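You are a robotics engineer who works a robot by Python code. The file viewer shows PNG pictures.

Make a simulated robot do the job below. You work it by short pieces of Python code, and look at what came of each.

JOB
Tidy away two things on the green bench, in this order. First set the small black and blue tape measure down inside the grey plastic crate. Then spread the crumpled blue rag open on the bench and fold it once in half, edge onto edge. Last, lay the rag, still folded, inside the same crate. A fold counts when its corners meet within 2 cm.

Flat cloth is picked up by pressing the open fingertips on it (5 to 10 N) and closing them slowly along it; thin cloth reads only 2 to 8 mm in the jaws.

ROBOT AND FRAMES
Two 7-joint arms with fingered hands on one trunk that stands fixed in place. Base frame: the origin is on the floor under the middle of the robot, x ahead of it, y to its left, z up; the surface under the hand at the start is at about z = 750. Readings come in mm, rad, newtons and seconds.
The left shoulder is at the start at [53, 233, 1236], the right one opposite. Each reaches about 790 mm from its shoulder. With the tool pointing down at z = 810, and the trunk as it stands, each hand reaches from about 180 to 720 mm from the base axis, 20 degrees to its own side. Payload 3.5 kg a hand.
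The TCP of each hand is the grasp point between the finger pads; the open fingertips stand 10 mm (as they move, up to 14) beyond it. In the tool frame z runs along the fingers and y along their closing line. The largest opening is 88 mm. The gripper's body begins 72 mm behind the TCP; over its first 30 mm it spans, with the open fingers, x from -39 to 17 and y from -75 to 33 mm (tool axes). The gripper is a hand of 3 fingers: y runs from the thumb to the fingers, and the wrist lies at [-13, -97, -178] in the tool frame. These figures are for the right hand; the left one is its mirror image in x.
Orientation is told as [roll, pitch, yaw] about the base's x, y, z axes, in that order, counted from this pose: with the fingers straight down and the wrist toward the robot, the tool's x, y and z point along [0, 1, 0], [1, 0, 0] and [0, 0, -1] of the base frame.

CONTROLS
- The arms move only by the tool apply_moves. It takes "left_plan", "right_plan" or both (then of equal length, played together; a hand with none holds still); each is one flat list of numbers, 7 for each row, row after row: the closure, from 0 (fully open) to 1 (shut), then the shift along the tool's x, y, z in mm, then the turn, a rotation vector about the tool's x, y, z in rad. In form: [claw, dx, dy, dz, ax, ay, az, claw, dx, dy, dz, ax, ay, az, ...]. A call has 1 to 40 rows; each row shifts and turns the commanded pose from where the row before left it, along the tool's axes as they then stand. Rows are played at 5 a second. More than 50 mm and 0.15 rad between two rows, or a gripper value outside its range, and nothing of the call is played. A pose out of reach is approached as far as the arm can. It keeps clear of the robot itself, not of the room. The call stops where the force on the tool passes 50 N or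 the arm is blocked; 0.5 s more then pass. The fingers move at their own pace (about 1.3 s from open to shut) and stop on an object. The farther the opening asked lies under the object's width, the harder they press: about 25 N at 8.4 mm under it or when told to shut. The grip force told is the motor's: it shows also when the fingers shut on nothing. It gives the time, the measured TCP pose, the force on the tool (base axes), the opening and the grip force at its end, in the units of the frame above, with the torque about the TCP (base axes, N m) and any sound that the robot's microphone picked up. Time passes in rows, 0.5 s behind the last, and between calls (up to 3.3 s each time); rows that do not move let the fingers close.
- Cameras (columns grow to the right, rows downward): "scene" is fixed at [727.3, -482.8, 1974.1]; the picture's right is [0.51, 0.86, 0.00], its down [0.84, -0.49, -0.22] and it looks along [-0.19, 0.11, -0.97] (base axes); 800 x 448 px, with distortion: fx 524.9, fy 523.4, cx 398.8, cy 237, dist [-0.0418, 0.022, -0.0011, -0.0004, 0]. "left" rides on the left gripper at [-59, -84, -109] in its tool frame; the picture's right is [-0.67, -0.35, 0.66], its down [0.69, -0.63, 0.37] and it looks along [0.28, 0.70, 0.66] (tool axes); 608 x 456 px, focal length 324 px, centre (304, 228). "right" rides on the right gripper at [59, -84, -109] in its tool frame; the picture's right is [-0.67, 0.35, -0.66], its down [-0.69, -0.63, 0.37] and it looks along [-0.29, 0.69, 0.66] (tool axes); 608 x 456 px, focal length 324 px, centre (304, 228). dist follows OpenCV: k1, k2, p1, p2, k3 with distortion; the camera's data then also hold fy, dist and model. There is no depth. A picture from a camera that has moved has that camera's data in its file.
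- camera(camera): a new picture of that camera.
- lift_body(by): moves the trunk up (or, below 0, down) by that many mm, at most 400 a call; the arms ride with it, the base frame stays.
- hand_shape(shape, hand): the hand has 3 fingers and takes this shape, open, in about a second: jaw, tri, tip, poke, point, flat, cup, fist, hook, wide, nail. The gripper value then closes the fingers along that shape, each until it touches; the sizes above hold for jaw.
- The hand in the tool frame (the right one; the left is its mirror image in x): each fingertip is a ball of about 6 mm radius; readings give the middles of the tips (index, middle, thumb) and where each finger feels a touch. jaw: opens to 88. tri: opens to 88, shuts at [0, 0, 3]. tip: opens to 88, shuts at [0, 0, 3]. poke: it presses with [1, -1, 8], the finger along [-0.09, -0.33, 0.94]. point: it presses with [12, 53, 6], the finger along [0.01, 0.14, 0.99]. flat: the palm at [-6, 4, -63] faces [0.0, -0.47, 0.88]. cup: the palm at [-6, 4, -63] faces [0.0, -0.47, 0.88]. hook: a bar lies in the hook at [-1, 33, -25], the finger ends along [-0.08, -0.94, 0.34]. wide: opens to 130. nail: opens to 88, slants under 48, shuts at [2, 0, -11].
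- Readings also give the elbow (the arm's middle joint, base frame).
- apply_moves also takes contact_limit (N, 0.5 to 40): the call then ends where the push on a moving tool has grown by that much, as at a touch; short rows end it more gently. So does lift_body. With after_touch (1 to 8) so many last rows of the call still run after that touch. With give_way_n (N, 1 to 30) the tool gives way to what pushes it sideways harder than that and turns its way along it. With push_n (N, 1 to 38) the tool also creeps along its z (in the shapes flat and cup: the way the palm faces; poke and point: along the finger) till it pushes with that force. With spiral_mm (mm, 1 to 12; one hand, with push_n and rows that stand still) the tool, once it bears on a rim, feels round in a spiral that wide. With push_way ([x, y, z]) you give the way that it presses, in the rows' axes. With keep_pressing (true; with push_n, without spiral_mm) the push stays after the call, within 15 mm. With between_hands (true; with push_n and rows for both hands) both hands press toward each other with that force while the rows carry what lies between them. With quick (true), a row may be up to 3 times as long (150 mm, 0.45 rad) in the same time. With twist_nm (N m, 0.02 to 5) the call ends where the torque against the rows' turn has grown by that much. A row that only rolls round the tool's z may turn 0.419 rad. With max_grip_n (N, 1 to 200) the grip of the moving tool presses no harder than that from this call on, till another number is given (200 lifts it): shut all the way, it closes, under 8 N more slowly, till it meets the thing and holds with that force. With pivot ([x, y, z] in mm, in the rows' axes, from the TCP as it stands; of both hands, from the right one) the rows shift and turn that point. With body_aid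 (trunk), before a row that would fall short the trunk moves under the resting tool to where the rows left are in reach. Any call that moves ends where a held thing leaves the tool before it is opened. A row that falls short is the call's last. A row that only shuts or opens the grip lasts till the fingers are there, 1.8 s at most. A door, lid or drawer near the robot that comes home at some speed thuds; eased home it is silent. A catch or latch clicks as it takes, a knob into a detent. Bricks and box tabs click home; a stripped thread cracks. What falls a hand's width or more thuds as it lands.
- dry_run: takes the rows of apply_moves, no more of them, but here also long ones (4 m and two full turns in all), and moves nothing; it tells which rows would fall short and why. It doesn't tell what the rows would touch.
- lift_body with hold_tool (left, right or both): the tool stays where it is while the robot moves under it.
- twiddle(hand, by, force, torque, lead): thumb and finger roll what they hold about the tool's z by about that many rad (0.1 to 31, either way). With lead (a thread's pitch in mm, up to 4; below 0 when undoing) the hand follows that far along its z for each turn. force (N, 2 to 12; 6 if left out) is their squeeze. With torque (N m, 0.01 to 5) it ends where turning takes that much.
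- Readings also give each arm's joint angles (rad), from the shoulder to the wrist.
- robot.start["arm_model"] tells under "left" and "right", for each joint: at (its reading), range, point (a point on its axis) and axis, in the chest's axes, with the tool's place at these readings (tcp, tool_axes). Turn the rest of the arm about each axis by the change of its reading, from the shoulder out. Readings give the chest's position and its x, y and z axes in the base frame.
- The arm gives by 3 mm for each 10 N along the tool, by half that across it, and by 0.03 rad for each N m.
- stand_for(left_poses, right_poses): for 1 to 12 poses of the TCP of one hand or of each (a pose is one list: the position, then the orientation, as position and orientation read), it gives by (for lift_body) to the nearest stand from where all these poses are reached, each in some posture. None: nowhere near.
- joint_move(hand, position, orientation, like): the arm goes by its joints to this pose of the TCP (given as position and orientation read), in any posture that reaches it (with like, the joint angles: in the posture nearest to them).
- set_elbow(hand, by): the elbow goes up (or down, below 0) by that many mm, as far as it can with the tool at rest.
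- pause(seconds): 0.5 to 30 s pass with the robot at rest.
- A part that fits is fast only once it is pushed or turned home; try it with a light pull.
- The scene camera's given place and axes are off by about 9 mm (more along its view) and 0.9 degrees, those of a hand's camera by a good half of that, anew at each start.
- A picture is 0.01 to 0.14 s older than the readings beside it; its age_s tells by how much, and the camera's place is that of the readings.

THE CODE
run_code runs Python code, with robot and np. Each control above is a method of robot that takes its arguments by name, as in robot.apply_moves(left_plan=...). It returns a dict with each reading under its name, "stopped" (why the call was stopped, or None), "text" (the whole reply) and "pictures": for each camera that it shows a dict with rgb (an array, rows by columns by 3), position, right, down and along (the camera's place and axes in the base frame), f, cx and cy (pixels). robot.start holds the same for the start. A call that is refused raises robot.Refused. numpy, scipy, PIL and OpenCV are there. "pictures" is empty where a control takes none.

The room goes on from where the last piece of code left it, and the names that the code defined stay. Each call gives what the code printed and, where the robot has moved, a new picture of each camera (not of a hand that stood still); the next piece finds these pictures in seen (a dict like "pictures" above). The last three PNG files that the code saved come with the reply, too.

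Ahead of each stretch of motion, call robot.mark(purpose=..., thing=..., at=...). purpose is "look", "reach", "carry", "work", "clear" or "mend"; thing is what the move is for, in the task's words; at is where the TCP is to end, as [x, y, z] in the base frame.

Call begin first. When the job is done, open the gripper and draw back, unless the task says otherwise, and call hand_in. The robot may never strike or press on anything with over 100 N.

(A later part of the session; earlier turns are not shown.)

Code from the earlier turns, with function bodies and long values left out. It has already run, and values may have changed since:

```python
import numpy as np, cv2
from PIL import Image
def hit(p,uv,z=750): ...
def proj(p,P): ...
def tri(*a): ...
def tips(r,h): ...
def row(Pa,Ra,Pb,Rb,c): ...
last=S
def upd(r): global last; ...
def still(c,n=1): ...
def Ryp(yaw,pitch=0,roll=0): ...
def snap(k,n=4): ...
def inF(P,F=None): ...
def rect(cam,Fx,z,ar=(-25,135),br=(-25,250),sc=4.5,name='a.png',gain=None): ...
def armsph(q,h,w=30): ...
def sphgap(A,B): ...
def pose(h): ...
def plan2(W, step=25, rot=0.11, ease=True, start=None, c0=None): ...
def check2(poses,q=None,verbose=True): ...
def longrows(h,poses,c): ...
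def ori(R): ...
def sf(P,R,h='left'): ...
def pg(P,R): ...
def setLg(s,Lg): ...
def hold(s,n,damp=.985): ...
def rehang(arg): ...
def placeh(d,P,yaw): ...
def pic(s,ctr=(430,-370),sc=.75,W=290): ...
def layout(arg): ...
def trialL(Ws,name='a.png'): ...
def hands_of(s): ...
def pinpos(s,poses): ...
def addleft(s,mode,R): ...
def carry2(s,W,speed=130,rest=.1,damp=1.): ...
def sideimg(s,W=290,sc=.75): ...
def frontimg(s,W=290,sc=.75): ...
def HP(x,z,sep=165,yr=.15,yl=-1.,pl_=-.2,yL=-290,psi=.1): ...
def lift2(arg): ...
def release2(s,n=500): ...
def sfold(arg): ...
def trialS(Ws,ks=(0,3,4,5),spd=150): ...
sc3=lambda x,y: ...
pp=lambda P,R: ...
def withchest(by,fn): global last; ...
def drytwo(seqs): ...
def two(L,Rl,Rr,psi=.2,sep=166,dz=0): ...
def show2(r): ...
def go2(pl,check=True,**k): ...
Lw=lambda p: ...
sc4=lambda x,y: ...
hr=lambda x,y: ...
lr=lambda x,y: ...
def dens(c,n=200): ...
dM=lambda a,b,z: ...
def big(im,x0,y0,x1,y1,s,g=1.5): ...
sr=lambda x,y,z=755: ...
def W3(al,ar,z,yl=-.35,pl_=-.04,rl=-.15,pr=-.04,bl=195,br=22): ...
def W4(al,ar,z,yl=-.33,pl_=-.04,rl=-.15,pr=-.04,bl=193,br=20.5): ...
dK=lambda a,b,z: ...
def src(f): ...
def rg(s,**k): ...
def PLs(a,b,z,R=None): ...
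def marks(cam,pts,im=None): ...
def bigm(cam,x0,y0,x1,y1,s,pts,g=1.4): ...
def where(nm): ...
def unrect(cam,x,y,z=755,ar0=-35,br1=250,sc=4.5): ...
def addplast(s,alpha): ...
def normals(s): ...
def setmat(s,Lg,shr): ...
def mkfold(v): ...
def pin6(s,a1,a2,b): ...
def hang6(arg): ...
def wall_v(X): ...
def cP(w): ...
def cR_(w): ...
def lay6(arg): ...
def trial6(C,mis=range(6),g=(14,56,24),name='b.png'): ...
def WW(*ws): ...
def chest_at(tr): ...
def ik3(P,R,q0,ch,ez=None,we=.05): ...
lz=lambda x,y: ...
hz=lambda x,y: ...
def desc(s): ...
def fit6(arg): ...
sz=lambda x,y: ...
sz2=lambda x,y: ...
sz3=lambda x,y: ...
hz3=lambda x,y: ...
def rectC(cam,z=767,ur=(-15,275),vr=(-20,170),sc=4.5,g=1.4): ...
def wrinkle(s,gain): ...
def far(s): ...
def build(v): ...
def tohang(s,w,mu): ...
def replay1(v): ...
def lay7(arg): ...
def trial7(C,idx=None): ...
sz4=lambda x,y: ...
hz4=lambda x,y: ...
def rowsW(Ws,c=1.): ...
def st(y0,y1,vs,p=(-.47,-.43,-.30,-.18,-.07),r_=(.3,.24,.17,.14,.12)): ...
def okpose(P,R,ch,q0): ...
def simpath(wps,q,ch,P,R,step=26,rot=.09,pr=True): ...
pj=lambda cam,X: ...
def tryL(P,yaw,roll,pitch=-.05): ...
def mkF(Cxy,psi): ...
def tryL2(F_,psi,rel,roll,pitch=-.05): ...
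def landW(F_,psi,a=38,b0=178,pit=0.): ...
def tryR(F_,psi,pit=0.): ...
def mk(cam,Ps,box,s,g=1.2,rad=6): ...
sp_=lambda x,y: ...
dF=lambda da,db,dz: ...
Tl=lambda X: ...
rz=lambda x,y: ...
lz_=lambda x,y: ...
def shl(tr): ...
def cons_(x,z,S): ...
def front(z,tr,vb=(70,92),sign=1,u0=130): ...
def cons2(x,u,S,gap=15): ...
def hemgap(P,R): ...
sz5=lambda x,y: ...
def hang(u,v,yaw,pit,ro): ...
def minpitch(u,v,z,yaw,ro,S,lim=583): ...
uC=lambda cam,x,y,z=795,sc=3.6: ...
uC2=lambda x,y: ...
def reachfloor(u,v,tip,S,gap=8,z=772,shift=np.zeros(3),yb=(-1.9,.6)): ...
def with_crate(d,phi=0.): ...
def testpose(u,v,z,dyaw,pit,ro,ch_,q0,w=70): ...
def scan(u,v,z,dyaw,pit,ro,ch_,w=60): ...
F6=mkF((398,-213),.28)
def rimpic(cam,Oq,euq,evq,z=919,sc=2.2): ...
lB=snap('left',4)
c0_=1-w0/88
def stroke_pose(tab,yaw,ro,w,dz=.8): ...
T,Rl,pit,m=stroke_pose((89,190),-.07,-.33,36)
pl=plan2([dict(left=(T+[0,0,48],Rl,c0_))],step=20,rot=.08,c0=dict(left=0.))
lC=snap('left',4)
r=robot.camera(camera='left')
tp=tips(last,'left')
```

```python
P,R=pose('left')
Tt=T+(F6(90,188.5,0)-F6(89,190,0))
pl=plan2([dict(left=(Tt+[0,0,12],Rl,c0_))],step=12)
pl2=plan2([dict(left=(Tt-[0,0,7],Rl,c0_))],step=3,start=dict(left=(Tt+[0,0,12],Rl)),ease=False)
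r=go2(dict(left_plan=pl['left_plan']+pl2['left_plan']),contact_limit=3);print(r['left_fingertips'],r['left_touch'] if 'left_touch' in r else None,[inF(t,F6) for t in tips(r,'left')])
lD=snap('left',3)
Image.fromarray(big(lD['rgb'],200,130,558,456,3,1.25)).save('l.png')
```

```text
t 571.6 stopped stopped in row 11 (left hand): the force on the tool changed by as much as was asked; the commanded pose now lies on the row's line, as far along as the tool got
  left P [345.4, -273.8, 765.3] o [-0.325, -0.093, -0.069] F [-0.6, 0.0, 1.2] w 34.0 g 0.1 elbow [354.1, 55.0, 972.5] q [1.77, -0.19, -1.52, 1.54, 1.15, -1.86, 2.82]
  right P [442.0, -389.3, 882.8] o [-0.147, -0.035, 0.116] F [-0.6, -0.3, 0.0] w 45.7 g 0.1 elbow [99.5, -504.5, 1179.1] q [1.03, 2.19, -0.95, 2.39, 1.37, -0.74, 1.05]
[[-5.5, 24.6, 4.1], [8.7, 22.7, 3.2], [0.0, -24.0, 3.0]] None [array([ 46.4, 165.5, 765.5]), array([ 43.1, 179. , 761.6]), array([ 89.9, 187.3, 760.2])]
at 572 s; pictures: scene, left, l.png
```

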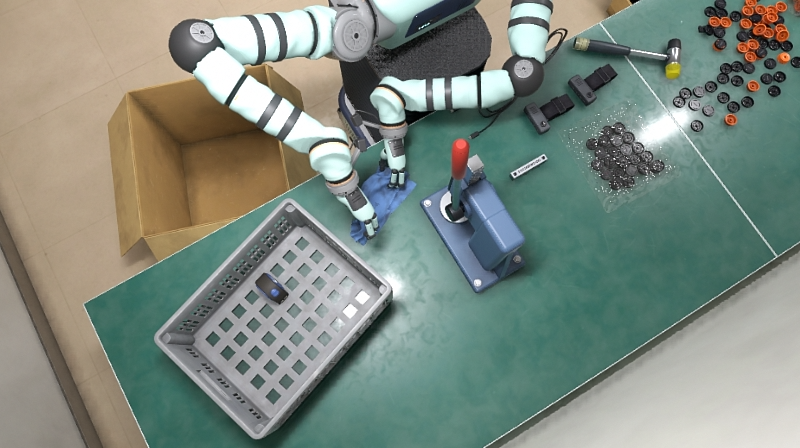

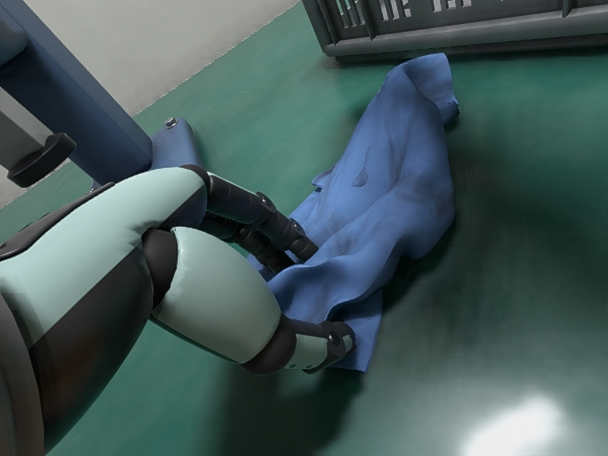

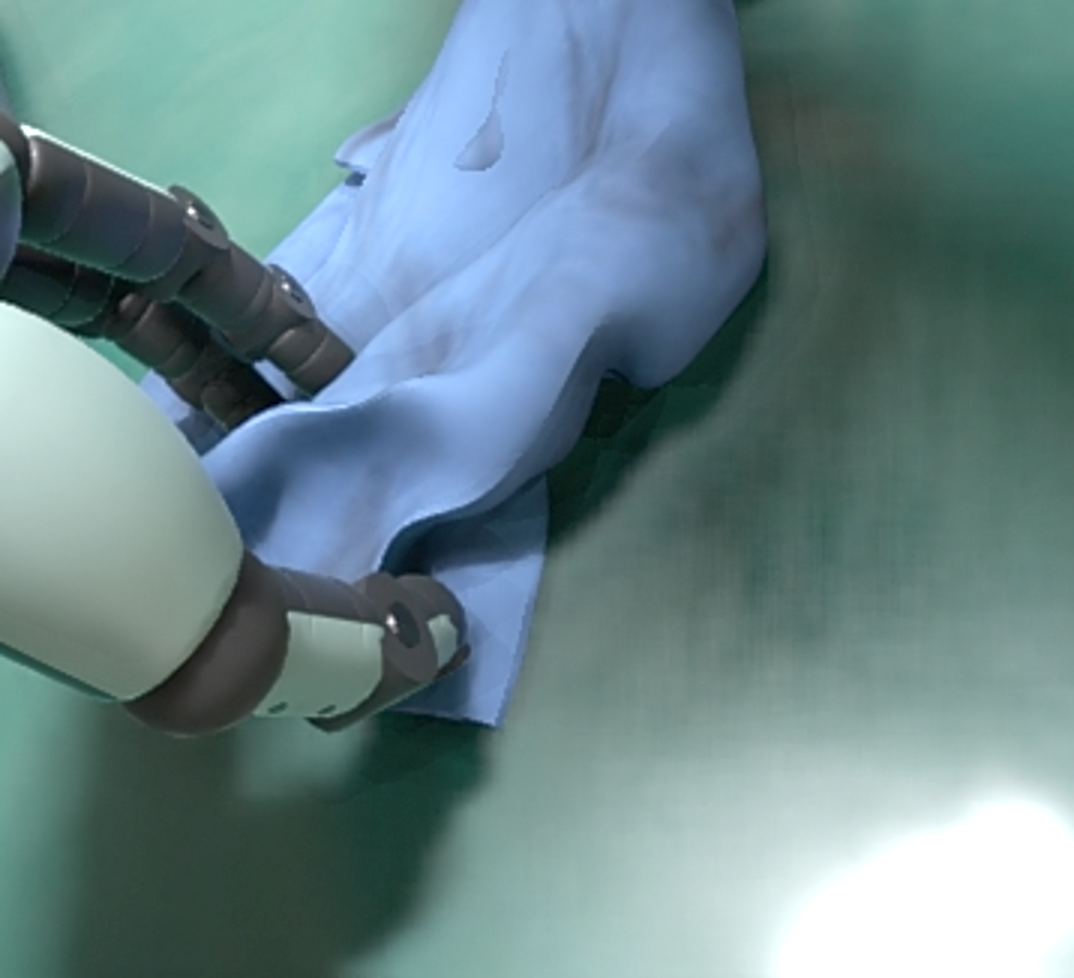

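```python
def stroke_rows(ws,tab,yaw,ro,w_from,dz=.8):
    Ta,Ra,_,_=stroke_pose(tab,yaw,ro,w_from,dz);o=[]
    for w in ws:
        Tb,Rb,_,m=stroke_pose(tab,yaw,ro,w,dz);o+=row(Ta,Ra,Tb,Rb,1-w/88);Ta,Ra=Tb,Rb
    return [float(x) for x in o]
rows=still(c0_,2)+stroke_rows([40,44,48,52,56,60],(90,188),-.07,-.33,36)+still(1-60/88,2)
r=go2(dict(left_plan=rows),push_n=3.5);print(r['left_fingertips'],r.get('left_touch'),r.get('left_mean force'),[inF(t,F6) for t in tips(r,'left')])
lD=snap('left',3);sD=snap('scene',4)
Image.fromarray(big(lD['rgb'],200,130,558,456,3,1.25)).save('l.png')
rect(sD,F6,755,ar=(-40,150),br=(-30,270),sc=4,name='a.png');
```

```text
t 574.1 stopped None
  left P [356.2, -274.8, 762.6] o [-0.323, -0.064, -0.069] F [-1.2, -0.6, 1.5] w 40.8 g 5.4 elbow [358.6, 64.4, 977.2] q [1.76, -0.17, -1.5, 1.51, 1.14, -1.8, 2.75]
  right P [442.0, -389.4, 882.7] o [-0.147, -0.035, 0.116] F [0.0, 0.1, -0.5] w 45.7 g 0.0 elbow [99.5, -504.5, 1179.1] q [1.03, 2.19, -0.95, 2.39, 1.37, -0.74, 1.05]
[[-4.3, 25.8, 3.2], [9.0, 29.4, 3.7], [-1.0, -21.9, 3.1]] None [-0.36, 0.08, 3.38] [array([ 34.7, 162.5, 762.6]), array([ 26.8, 172.9, 758.1]), array([ 78.3, 181.8, 758.6])]
at 575 s; pictures: scene, left, l.png, a.png
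```

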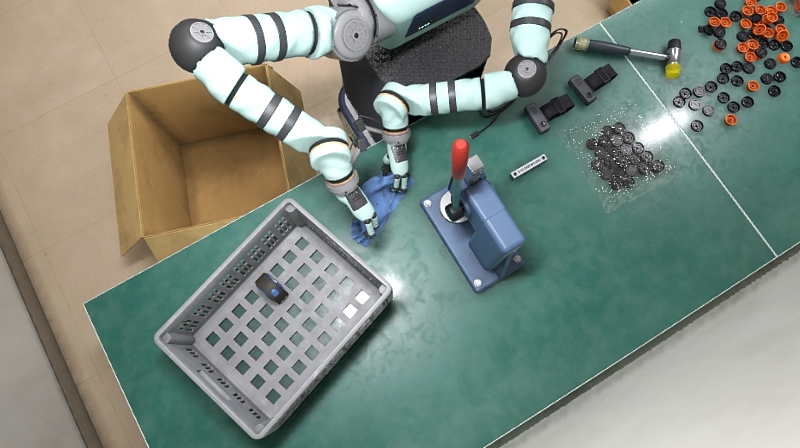

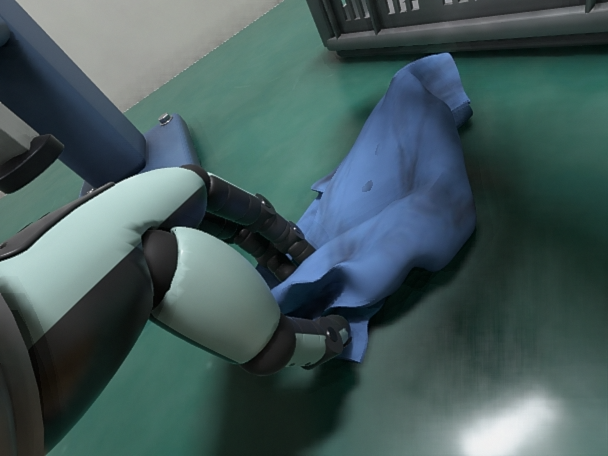

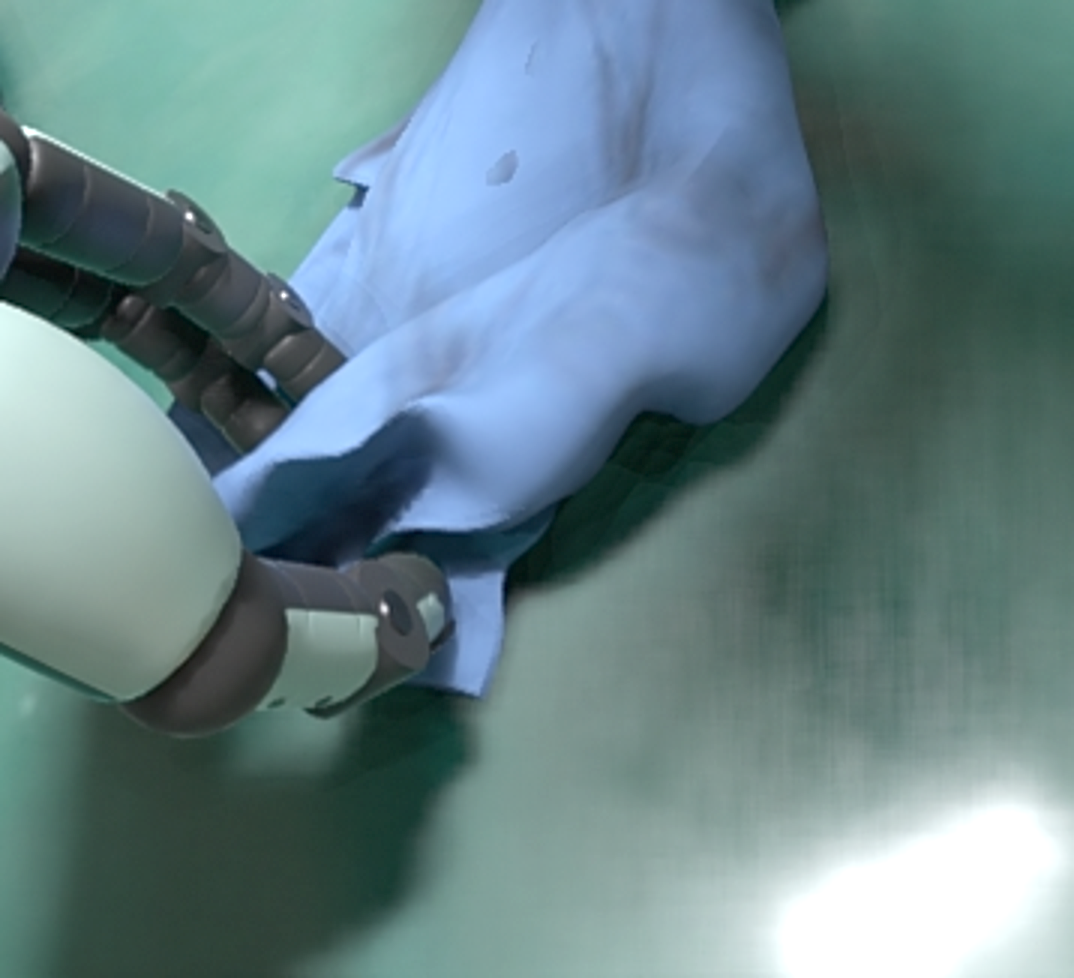

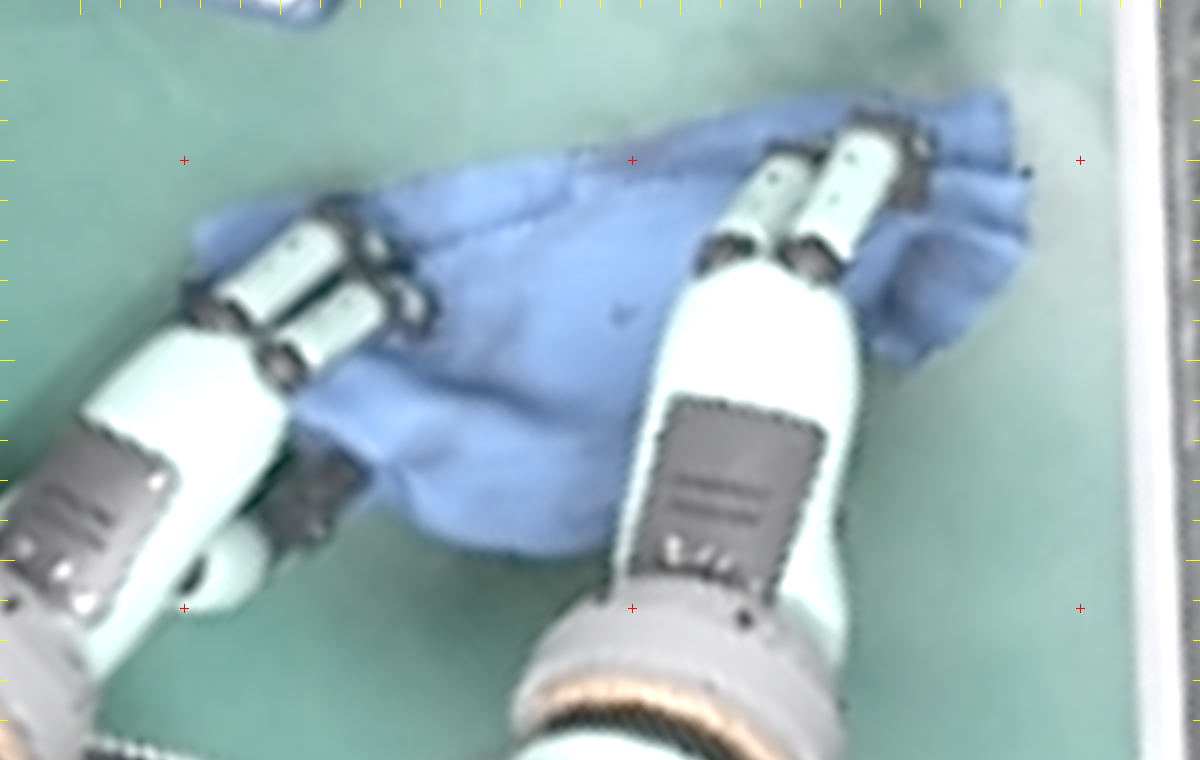

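```python
P,R=pose('left');c1=1-60/88
up=lambda d:[float(x) for x in row(P,R,P+[0,0,d],R,c1)]
r=go2(dict(left_plan=up(.5)+still(c1,1)+up(.5)+still(c1,3)));print(r['left_fingertips'],r.get('left_touch'),r.get('left_mean force'),[inF(t,F6) for t in tips(r,'left')])
lD=snap('left',3);sD=snap('scene',4)
Image.fromarray(big(lD['rgb'],200,130,558,456,3,1.25)).save('l.png')
rect(sD,F6,755,ar=(-40,150),br=(-30,270),sc=4,name='a.png');
```

```text
t 575.9 stopped None
  left P [356.5, -275.2, 763.1] o [-0.323, -0.068, -0.067] F [-0.3, -0.2, 0.4] w 32.0 g 0.8 elbow [358.6, 64.4, 977.2] q [1.76, -0.17, -1.5, 1.51, 1.14, -1.81, 2.75]
  right P [441.9, -389.3, 883.0] o [-0.147, -0.035, 0.116] F [0.5, -0.3, 0.1] w 45.7 g 0.1 elbow [99.7, -502.3, 1176.8] q [1.03, 2.19, -0.95, 2.39, 1.37, -0.74, 1.05]
[[-3.6, 21.1, 3.0], [9.3, 19.5, 3.2], [-0.4, -23.0, 1.8]] None [-0.04, -0.05, 0.1] [array([ 38.7, 164.4, 762.8]), array([ 35.7, 176.3, 758.5]), array([ 78.9, 182.6, 760. ])]
at 576 s; pictures: scene, l.png, a.png
```

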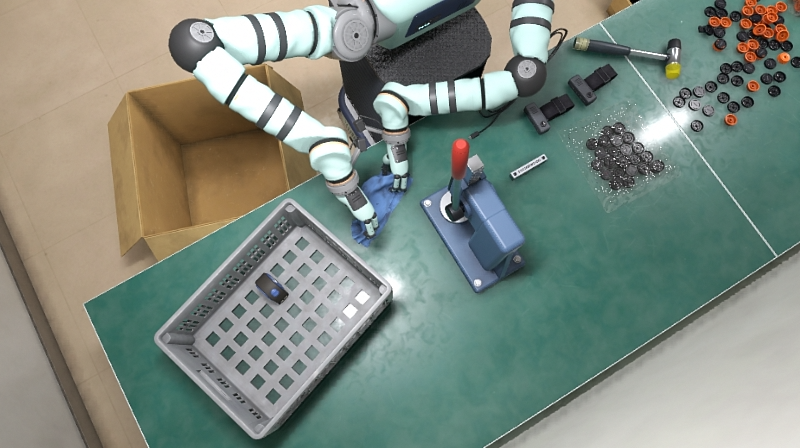

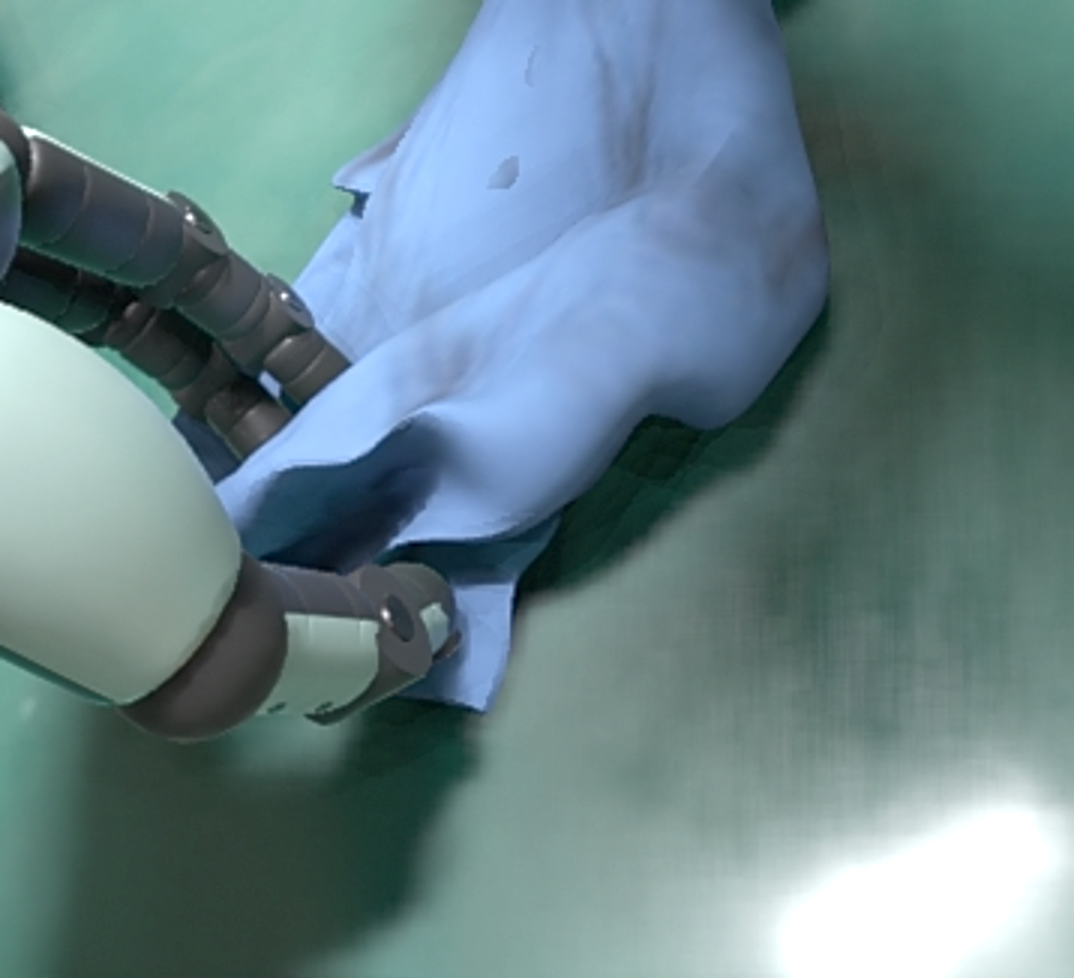

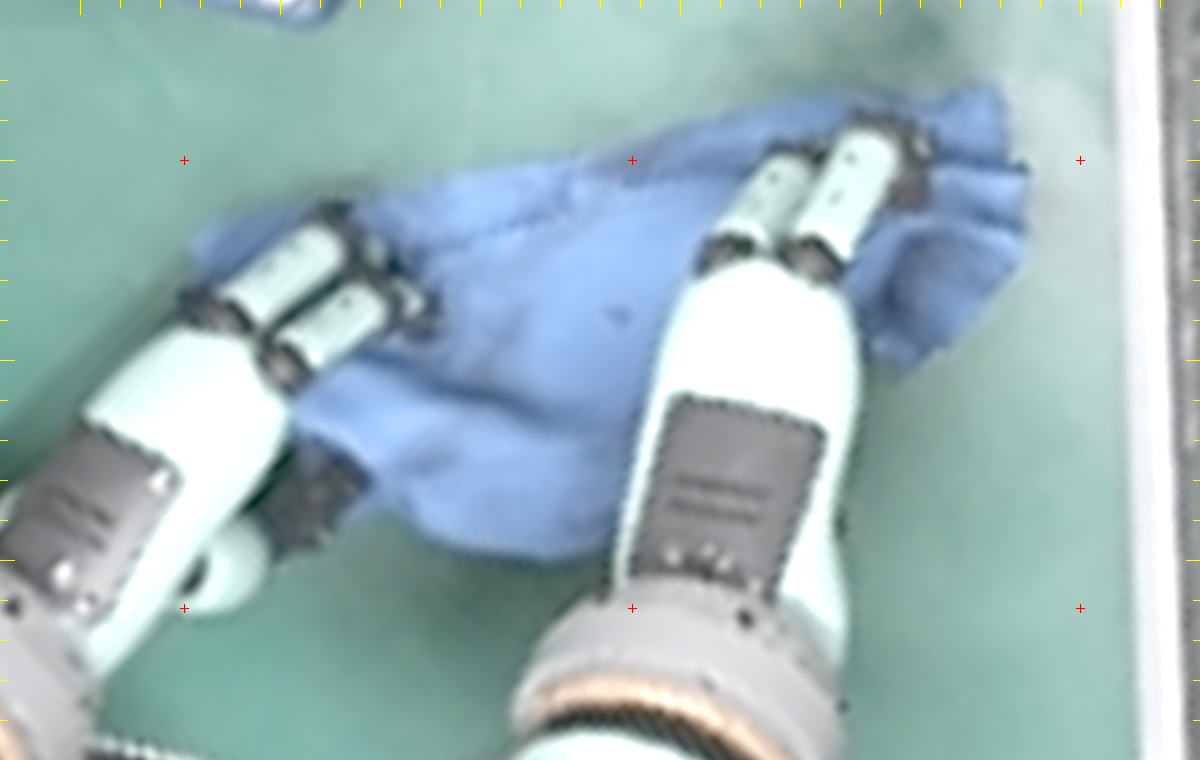

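```python
print(r['text'][:1500]);print(c1,rows[::7])
```

```text
time: 575.9
left_position: [356.5, -275.2, 763.1]
left_orientation: [-0.323, -0.068, -0.067]
left_ft_force: [-0.3, -0.2, 0.4]
left_mean force: [-0.04, -0.05, 0.1]
left_moment: [0.0, 0.01, 0.01]
left_width: 32.0
left_grasp_force: 0.8
left_shape: jaw
left_fingertips: [[-3.6, 21.1, 3.0], [9.3, 19.5, 3.2], [-0.4, -23.0, 1.8]]
left_joint angles: [1.759, -0.169, -1.504, 1.511, 1.14, -1.806, 2.752]
left_elbow: [358.6, 64.4, 977.2]
right_position: [441.9, -389.3, 883.0]
right_orientation: [-0.147, -0.035, 0.116]
right_ft_force: [0.5, -0.3, 0.1]
right_mean force: [0.16, -0.09, 0.11]
right_moment: [-0.01, 0.03, 0.02]
right_width: 45.7
right_grasp_force: 0.1
right_shape: wide
right_fingertips: [[4.7, 28.6, 3.4], [-9.5, 29.0, 2.2], [-0.2, -30.0, 1.8]]
right_joint angles: [1.026, 2.194, -0.953, 2.391, 1.367, -0.745, 1.052]
right_elbow: [99.7, -502.3, 1176.8]
left joints allow a turn about the tool's z of: [2.094, 0.0]
trunk travel left (down, up): [-125.0, 330.0]
chest position: [58.9, -1.7, 1037.9]
chest axes: [[0.9586, 0.0007, -0.2847], [0.0, 1.0, 0.0023], [0.2847, -0.0022, 0.9586]]
0.31818181818181823 [0.5909090909090908, 0.5909090909090908, 0.5454545454545454, 0.5, 0.4545454545454546, 0.40909090909090906, 0.36363636363636365, 0.31818181818181823, 0.31818181818181823, 0.31818181818181823]
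at 576 s; pictures: none, as the robot has not moved
```

```python
P,R=pose('left');c1=1-68/88
r=go2(dict(left_plan=[float(x) for x in row(P,R,P+[0,0,3],R,c1)]+still(c1,4)));print(r['left_fingertips'],r.get('left_touch'),r.get('left_mean force'),[inF(t,F6) for t in tips(r,'left')])
lD=snap('left',3);sD=snap('scene',4)
Image.fromarray(big(lD['rgb'],200,130,558,456,3,1.25)).save('l.png')
rect(sD,F6,755,ar=(-40,150),br=(-30,270),sc=4,name='a.png');
```

```text
t 577.0 stopped None
  left P [356.5, -275.0, 766.2] o [-0.329, -0.062, -0.066] F [0.2, -0.1, 0.5] w 65.7 g 0.0 elbow [360.1, 65.5, 974.8] q [1.76, -0.16, -1.5, 1.52, 1.14, -1.81, 2.75]
  right P [441.9, -389.3, 883.0] o [-0.147, -0.035, 0.116] F [-1.1, 0.5, 0.1] w 45.7 g 0.0 elbow [99.7, -502.3, 1176.8] q [1.03, 2.19, -0.95, 2.39, 1.37, -0.74, 1.05]
[[-4.5, 40.3, 2.5], [10.7, 40.1, 4.4], [0.0, -40.2, 2.4]] None [-0.01, -0.32, -0.12] [array([ 20.8, 157.5, 767.8]), array([ 16. , 170.3, 761.1]), array([ 94.9, 188.7, 761.4])]
at 577 s; pictures: scene, left, l.png, a.png
```

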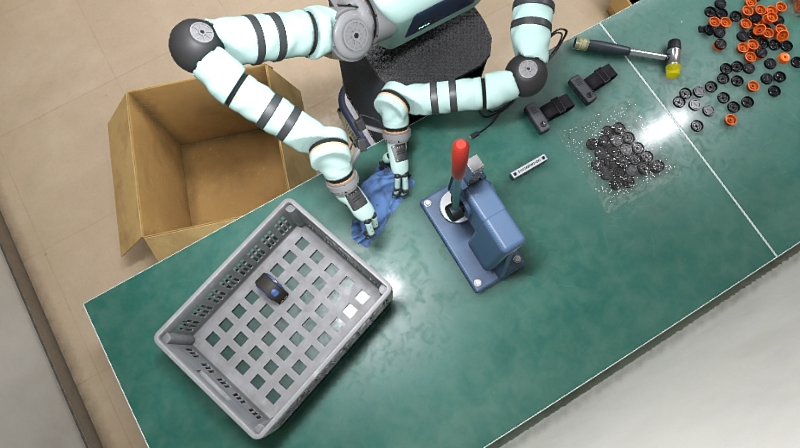

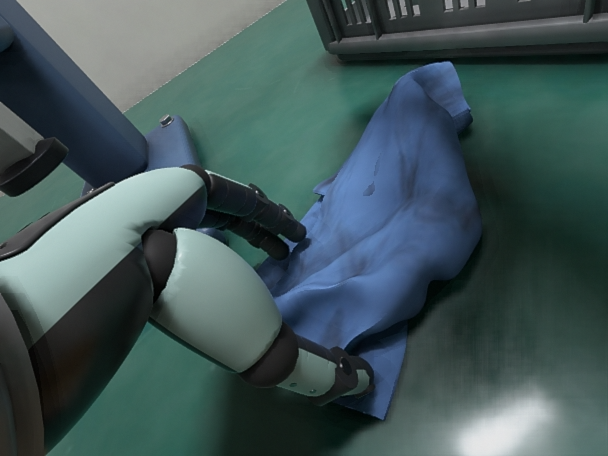

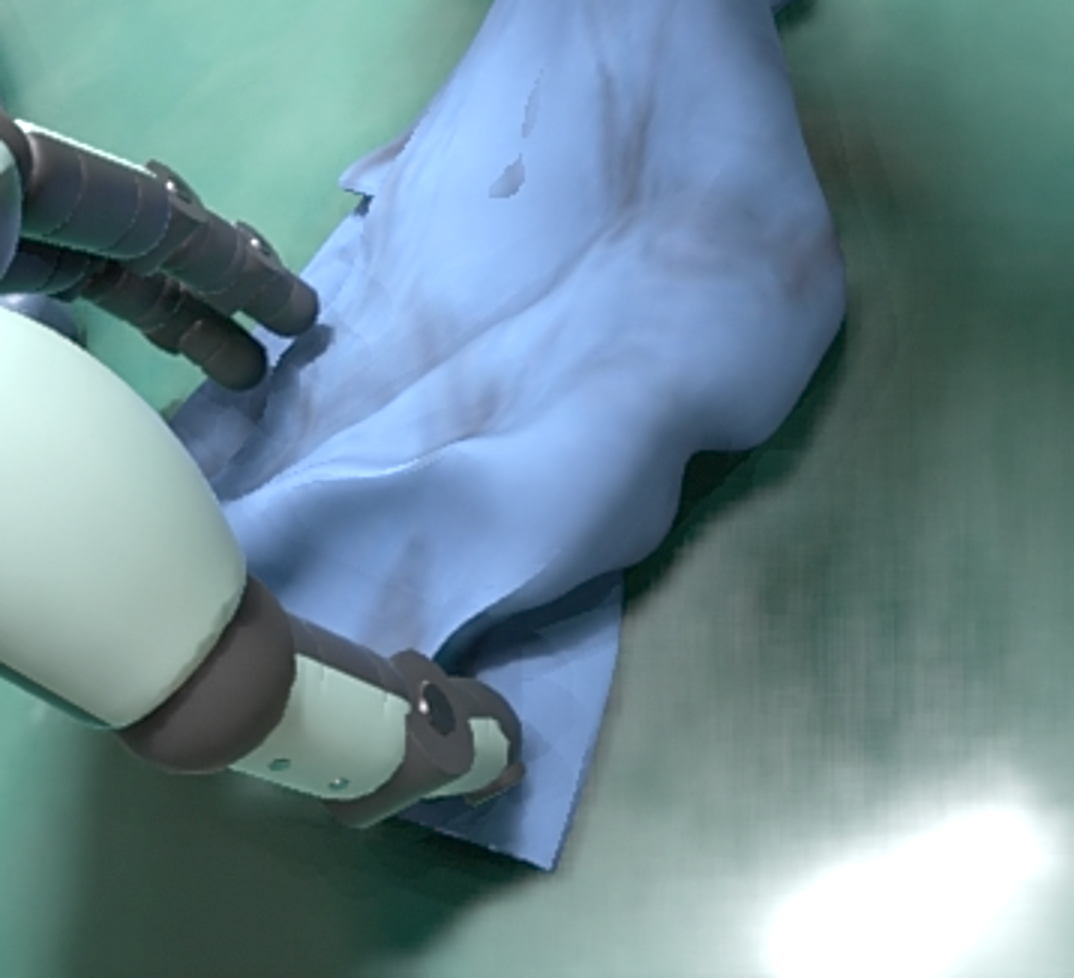

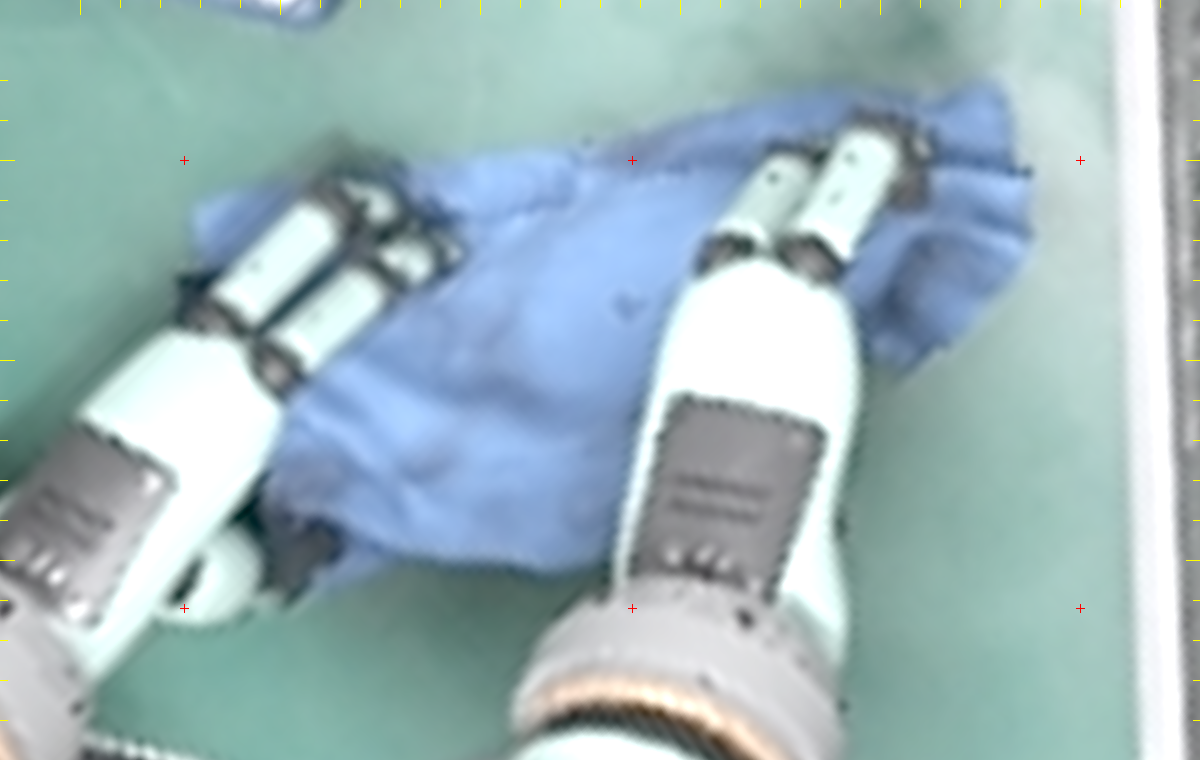

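```python
def campose(h,P_,R_,ref,Pref,Rref):
    c_=dict(ref);M=R_@Rref.T
    c_['position']=P_+M@(np.array(ref['position'])-Pref)
    for k in ('right','down','along'): c_[k]=M@np.array(ref[k])
    return c_
P,R=pose('left')
for dP,yaw,ro in [((0,0,30),-.07,-.33),((5,25,35),-.2,-.25),((10,40,40),-.25,-.2),((15,50,30),-.25,-.2),((20,55,25),-.2,-.2),((10,45,55),-.3,-.15),((25,45,35),-.1,-.2)]:
    c_=campose('left',P+dP,Ryp(yaw,-.05,ro),lD,P,R)
    print(dP,yaw,ro,[np.round(proj(c_,np.array([x]))).ravel().tolist() for x in (F6(12,222,754),F6(30,222,765),F6(110,195,754))])
```

```text
(0, 0, 30) -0.07 -0.33 [[241.0, 342.0], [245.0, 356.0], [397.0, 441.0]]
(5, 25, 35) -0.2 -0.25 [[287.0, 335.0], [297.0, 345.0], [473.0, 397.0]]
(10, 40, 40) -0.25 -0.2 [[316.0, 327.0], [330.0, 335.0], [517.0, 371.0]]
(15, 50, 30) -0.25 -0.2 [[324.0, 314.0], [339.0, 321.0], [545.0, 356.0]]
(20, 55, 25) -0.2 -0.2 [[332.0, 309.0], [347.0, 317.0], [569.0, 365.0]]
(10, 45, 55) -0.3 -0.15 [[338.0, 328.0], [352.0, 335.0], [533.0, 356.0]]
(25, 45, 35) -0.1 -0.2 [[332.0, 332.0], [345.0, 346.0], [559.0, 428.0]]
at 577 s; pictures: none, as the robot has not moved
```

```python
pl=plan2([dict(left=(P+[0,2,18],R,c1)),dict(left=(P+[12,44,36],Ryp(-.25,-.05,-.2),c1))],step=16,rot=.08)
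r=go2(pl)
lE=snap('left',4);sE=snap('scene',4)
Image.fromarray(big(lE['rgb'],270,130,608,430,3,1.25)).save('l.png')
rect(lE,F6,755,ar=(-40,150),br=(-30,270),sc=4,name='a.png');
rect(sE,F6,755,ar=(-40,150),br=(-30,270),sc=4,name='b.png');
```

```text
t 578.5 stopped None
  left P [368.5, -231.1, 803.0] o [-0.195, -0.052, -0.257] F [0.0, -0.3, 0.2] w 65.7 g 0.0 elbow [389.5, 100.6, 1031.5] q [1.92, 0.03, -1.49, 1.72, 1.3, -1.73, 2.56]
  right P [442.1, -389.1, 883.0] o [-0.147, -0.035, 0.116] F [-0.4, 0.2, -0.8] w 45.7 g 0.1 elbow [99.7, -502.3, 1176.8] q [1.03, 2.19, -0.96, 2.39, 1.36, -0.74, 1.05]
at 579 s; pictures: scene, left, l.png, a.png, b.png
```

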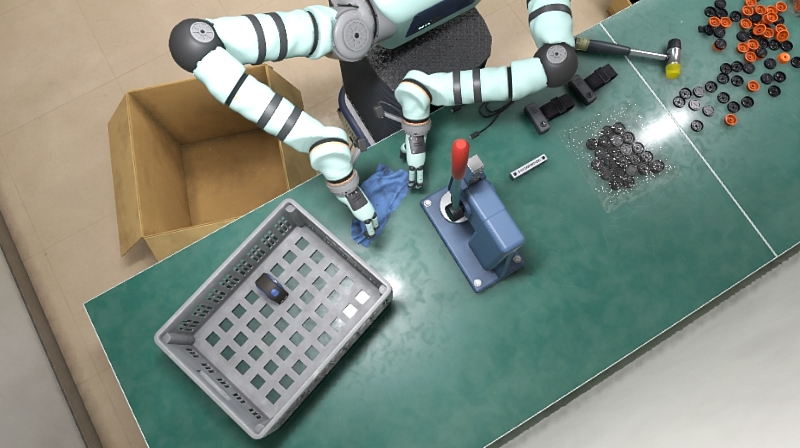

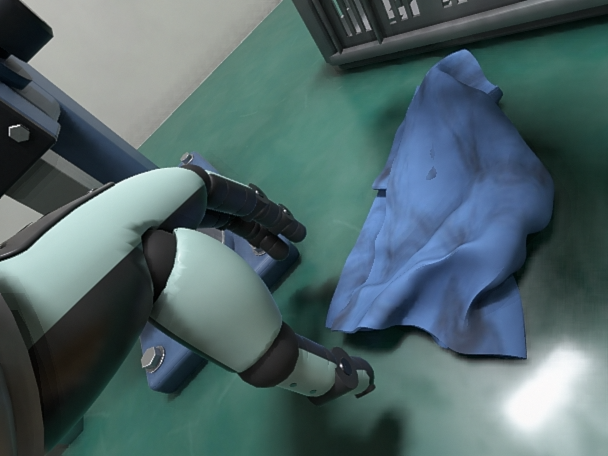

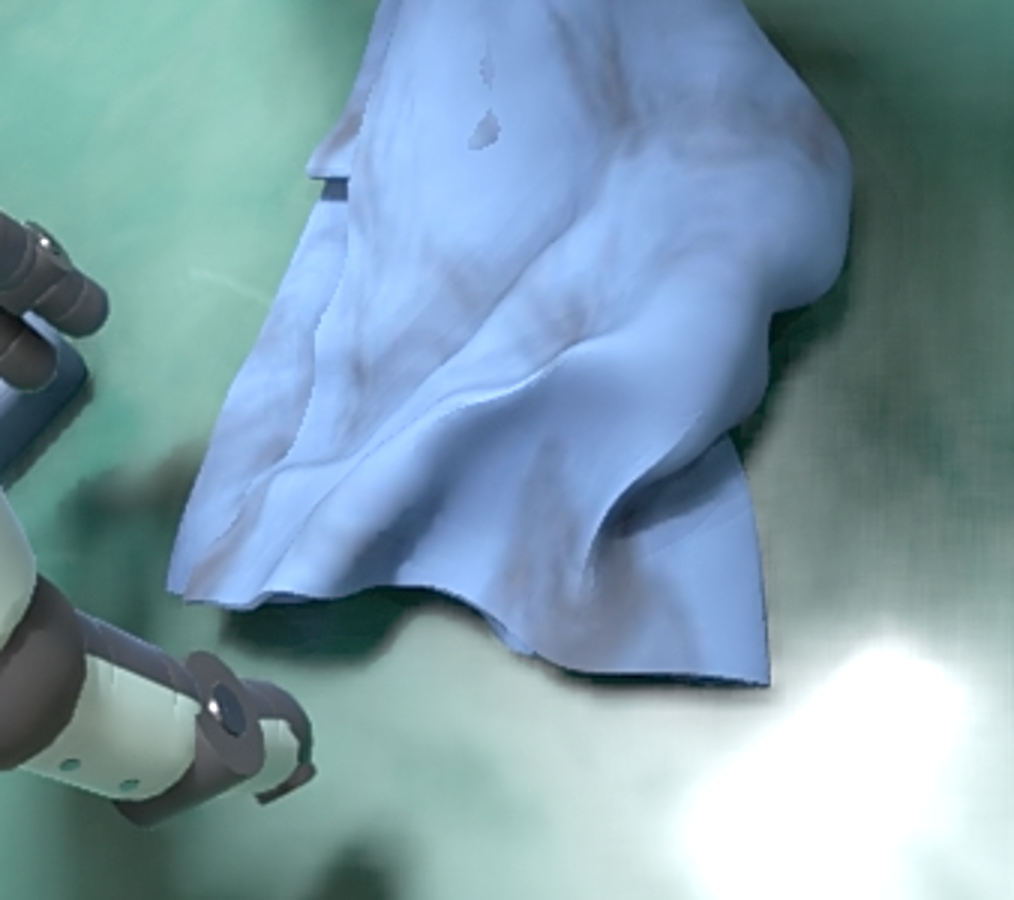

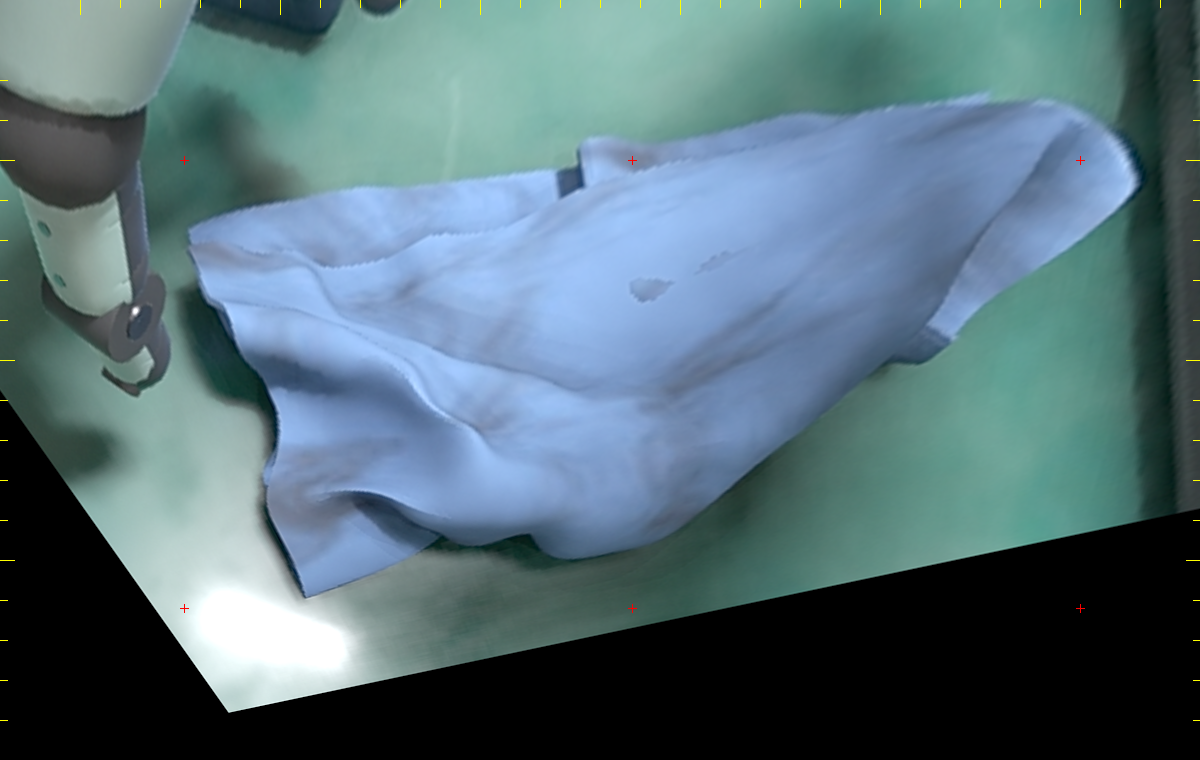

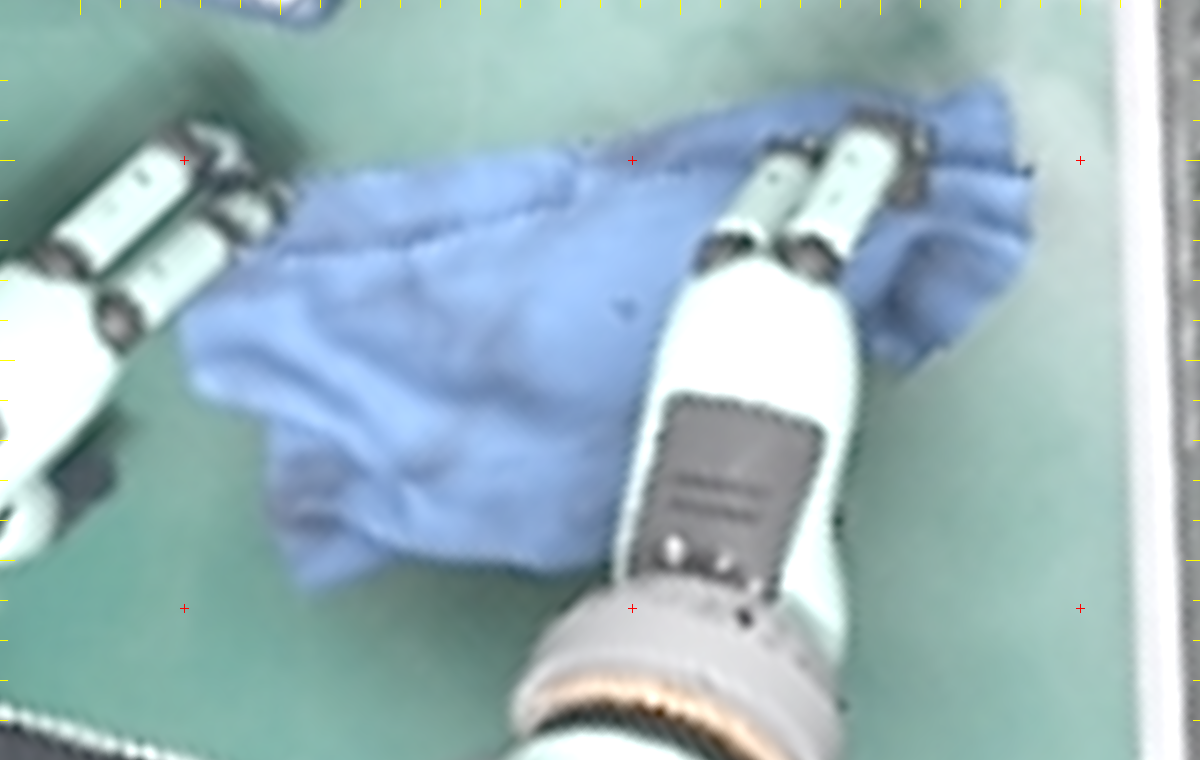

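```python
print(inF(lE['position'],F6),inF(sE['position'],F6))
Image.fromarray(big(lE['rgb'],315,295,435,365,9,1.25)).save('l.png')
Image.fromarray(big(sE['rgb'],385,155,435,205,18,1.25)).save('s.png')
for nm,uv in (('C',(326,326.7)),('D',(332.3,329))):
    print(nm,[(z,inF(hit(lE,uv,z),F6)[:2].tolist(),np.round((np.array(proj(sE,hit(lE,uv,z)[None])).ravel()-[385,155])*18).tolist()) for z in (752,760,768,776)])
```

```text
[129.5 228.  917.2] [-243.2 -124.5 1978.9]
C [(752, [15.9, 222.9], [518.0, 443.0]), (760, [21.4, 223.1], [492.0, 396.0]), (768, [26.9, 223.4], [465.0, 349.0]), (776, [32.4, 223.6], [439.0, 300.0])]
D [(752, [20.5, 222.2], [490.0, 425.0]), (760, [25.8, 222.5], [465.0, 379.0]), (768, [31.0, 222.8], [440.0, 332.0]), (776, [36.3, 223.0], [414.0, 285.0])]
at 579 s; pictures: l.png, s.png
```

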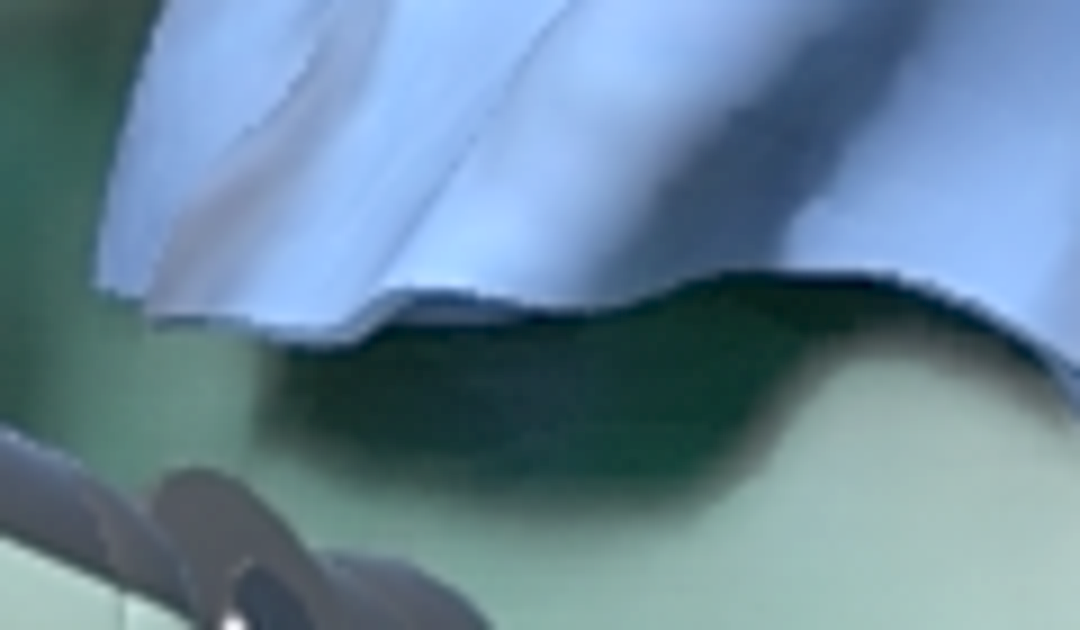

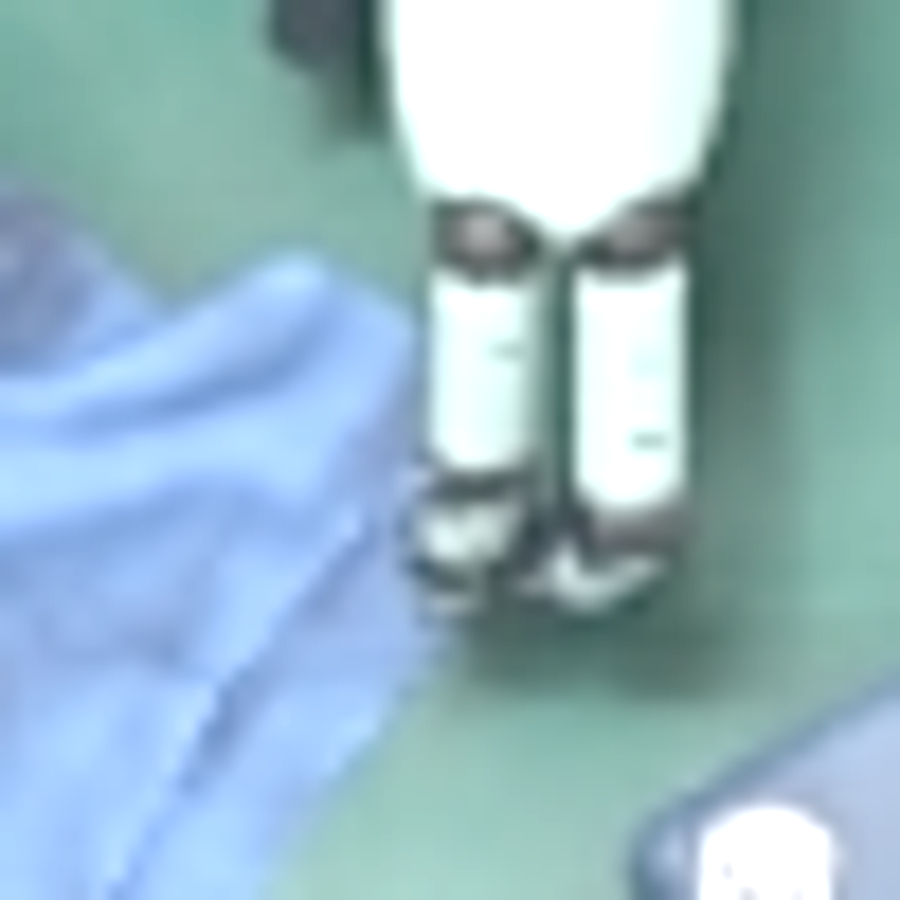

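```python
P,R=pose('left')
Pn=np.array([366,-192,868.]);Rn=Ryp(-.38,-.04,-.12)
c_=campose('left',Pn,Rn,lE,P,R);print([np.round(proj(c_,np.array([x]))).ravel().tolist() for x in (F6(12,222,754),F6(30,222,765),F6(110,195,754))])
robot.mark(purpose='clear',thing='blue rag',at=[366.,-192.,868.])
pl=plan2([dict(left=(Pn,Rn,c1))],step=22,rot=.08);o,qq=check2(plan2.poses)
r=go2(pl)
lF=snap('left',4);sF=snap('scene',4)
Image.fromarray(big(lF['rgb'],350,220,550,360,5,1.25)).save('l.png')
rect(lF,F6,755,ar=(-40,150),br=(-30,270),sc=4,name='a.png');
rect(sF,F6,755,ar=(-40,150),br=(-30,270),sc=4,name='b.png');
```

```text
[[400.0, 301.0], [418.0, 302.0], [577.0, 299.0]]
ik,Lpress,Robst,LR [(0, 39, 44, 78), (0, 49, 44, 80), (0, 61, 44, 85), (0, 61, 44, 88), (0, 62, 44, 86)] 
 elbows {'left': [405.0, 135.0, 1078.0], 'right': [101.0, -501.0, 1178.0]} {'left': [2.02, 0.19, -1.38, 1.89, 1.49, -1.77, 2.42], 'right': [1.03, 2.19, -0.96, 2.39, 1.36, -0.74, 1.05]}
t 579.8 stopped None
  left P [366.5, -191.7, 867.8] o [-0.126, -0.041, -0.377] F [-0.1, 0.5, 0.9] w 65.7 g 0.0 elbow [407.5, 134.7, 1080.0] q [2.02, 0.2, -1.38, 1.91, 1.48, -1.78, 2.43]
  right P [441.9, -389.2, 883.0] o [-0.147, -0.035, 0.116] F [-0.4, 0.2, 0.0] w 45.7 g 0.1 elbow [99.7, -502.3, 1176.8] q [1.03, 2.19, -0.96, 2.39, 1.36, -0.74, 1.05]
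at 580 s; pictures: scene, left, l.png, a.png, b.png
```

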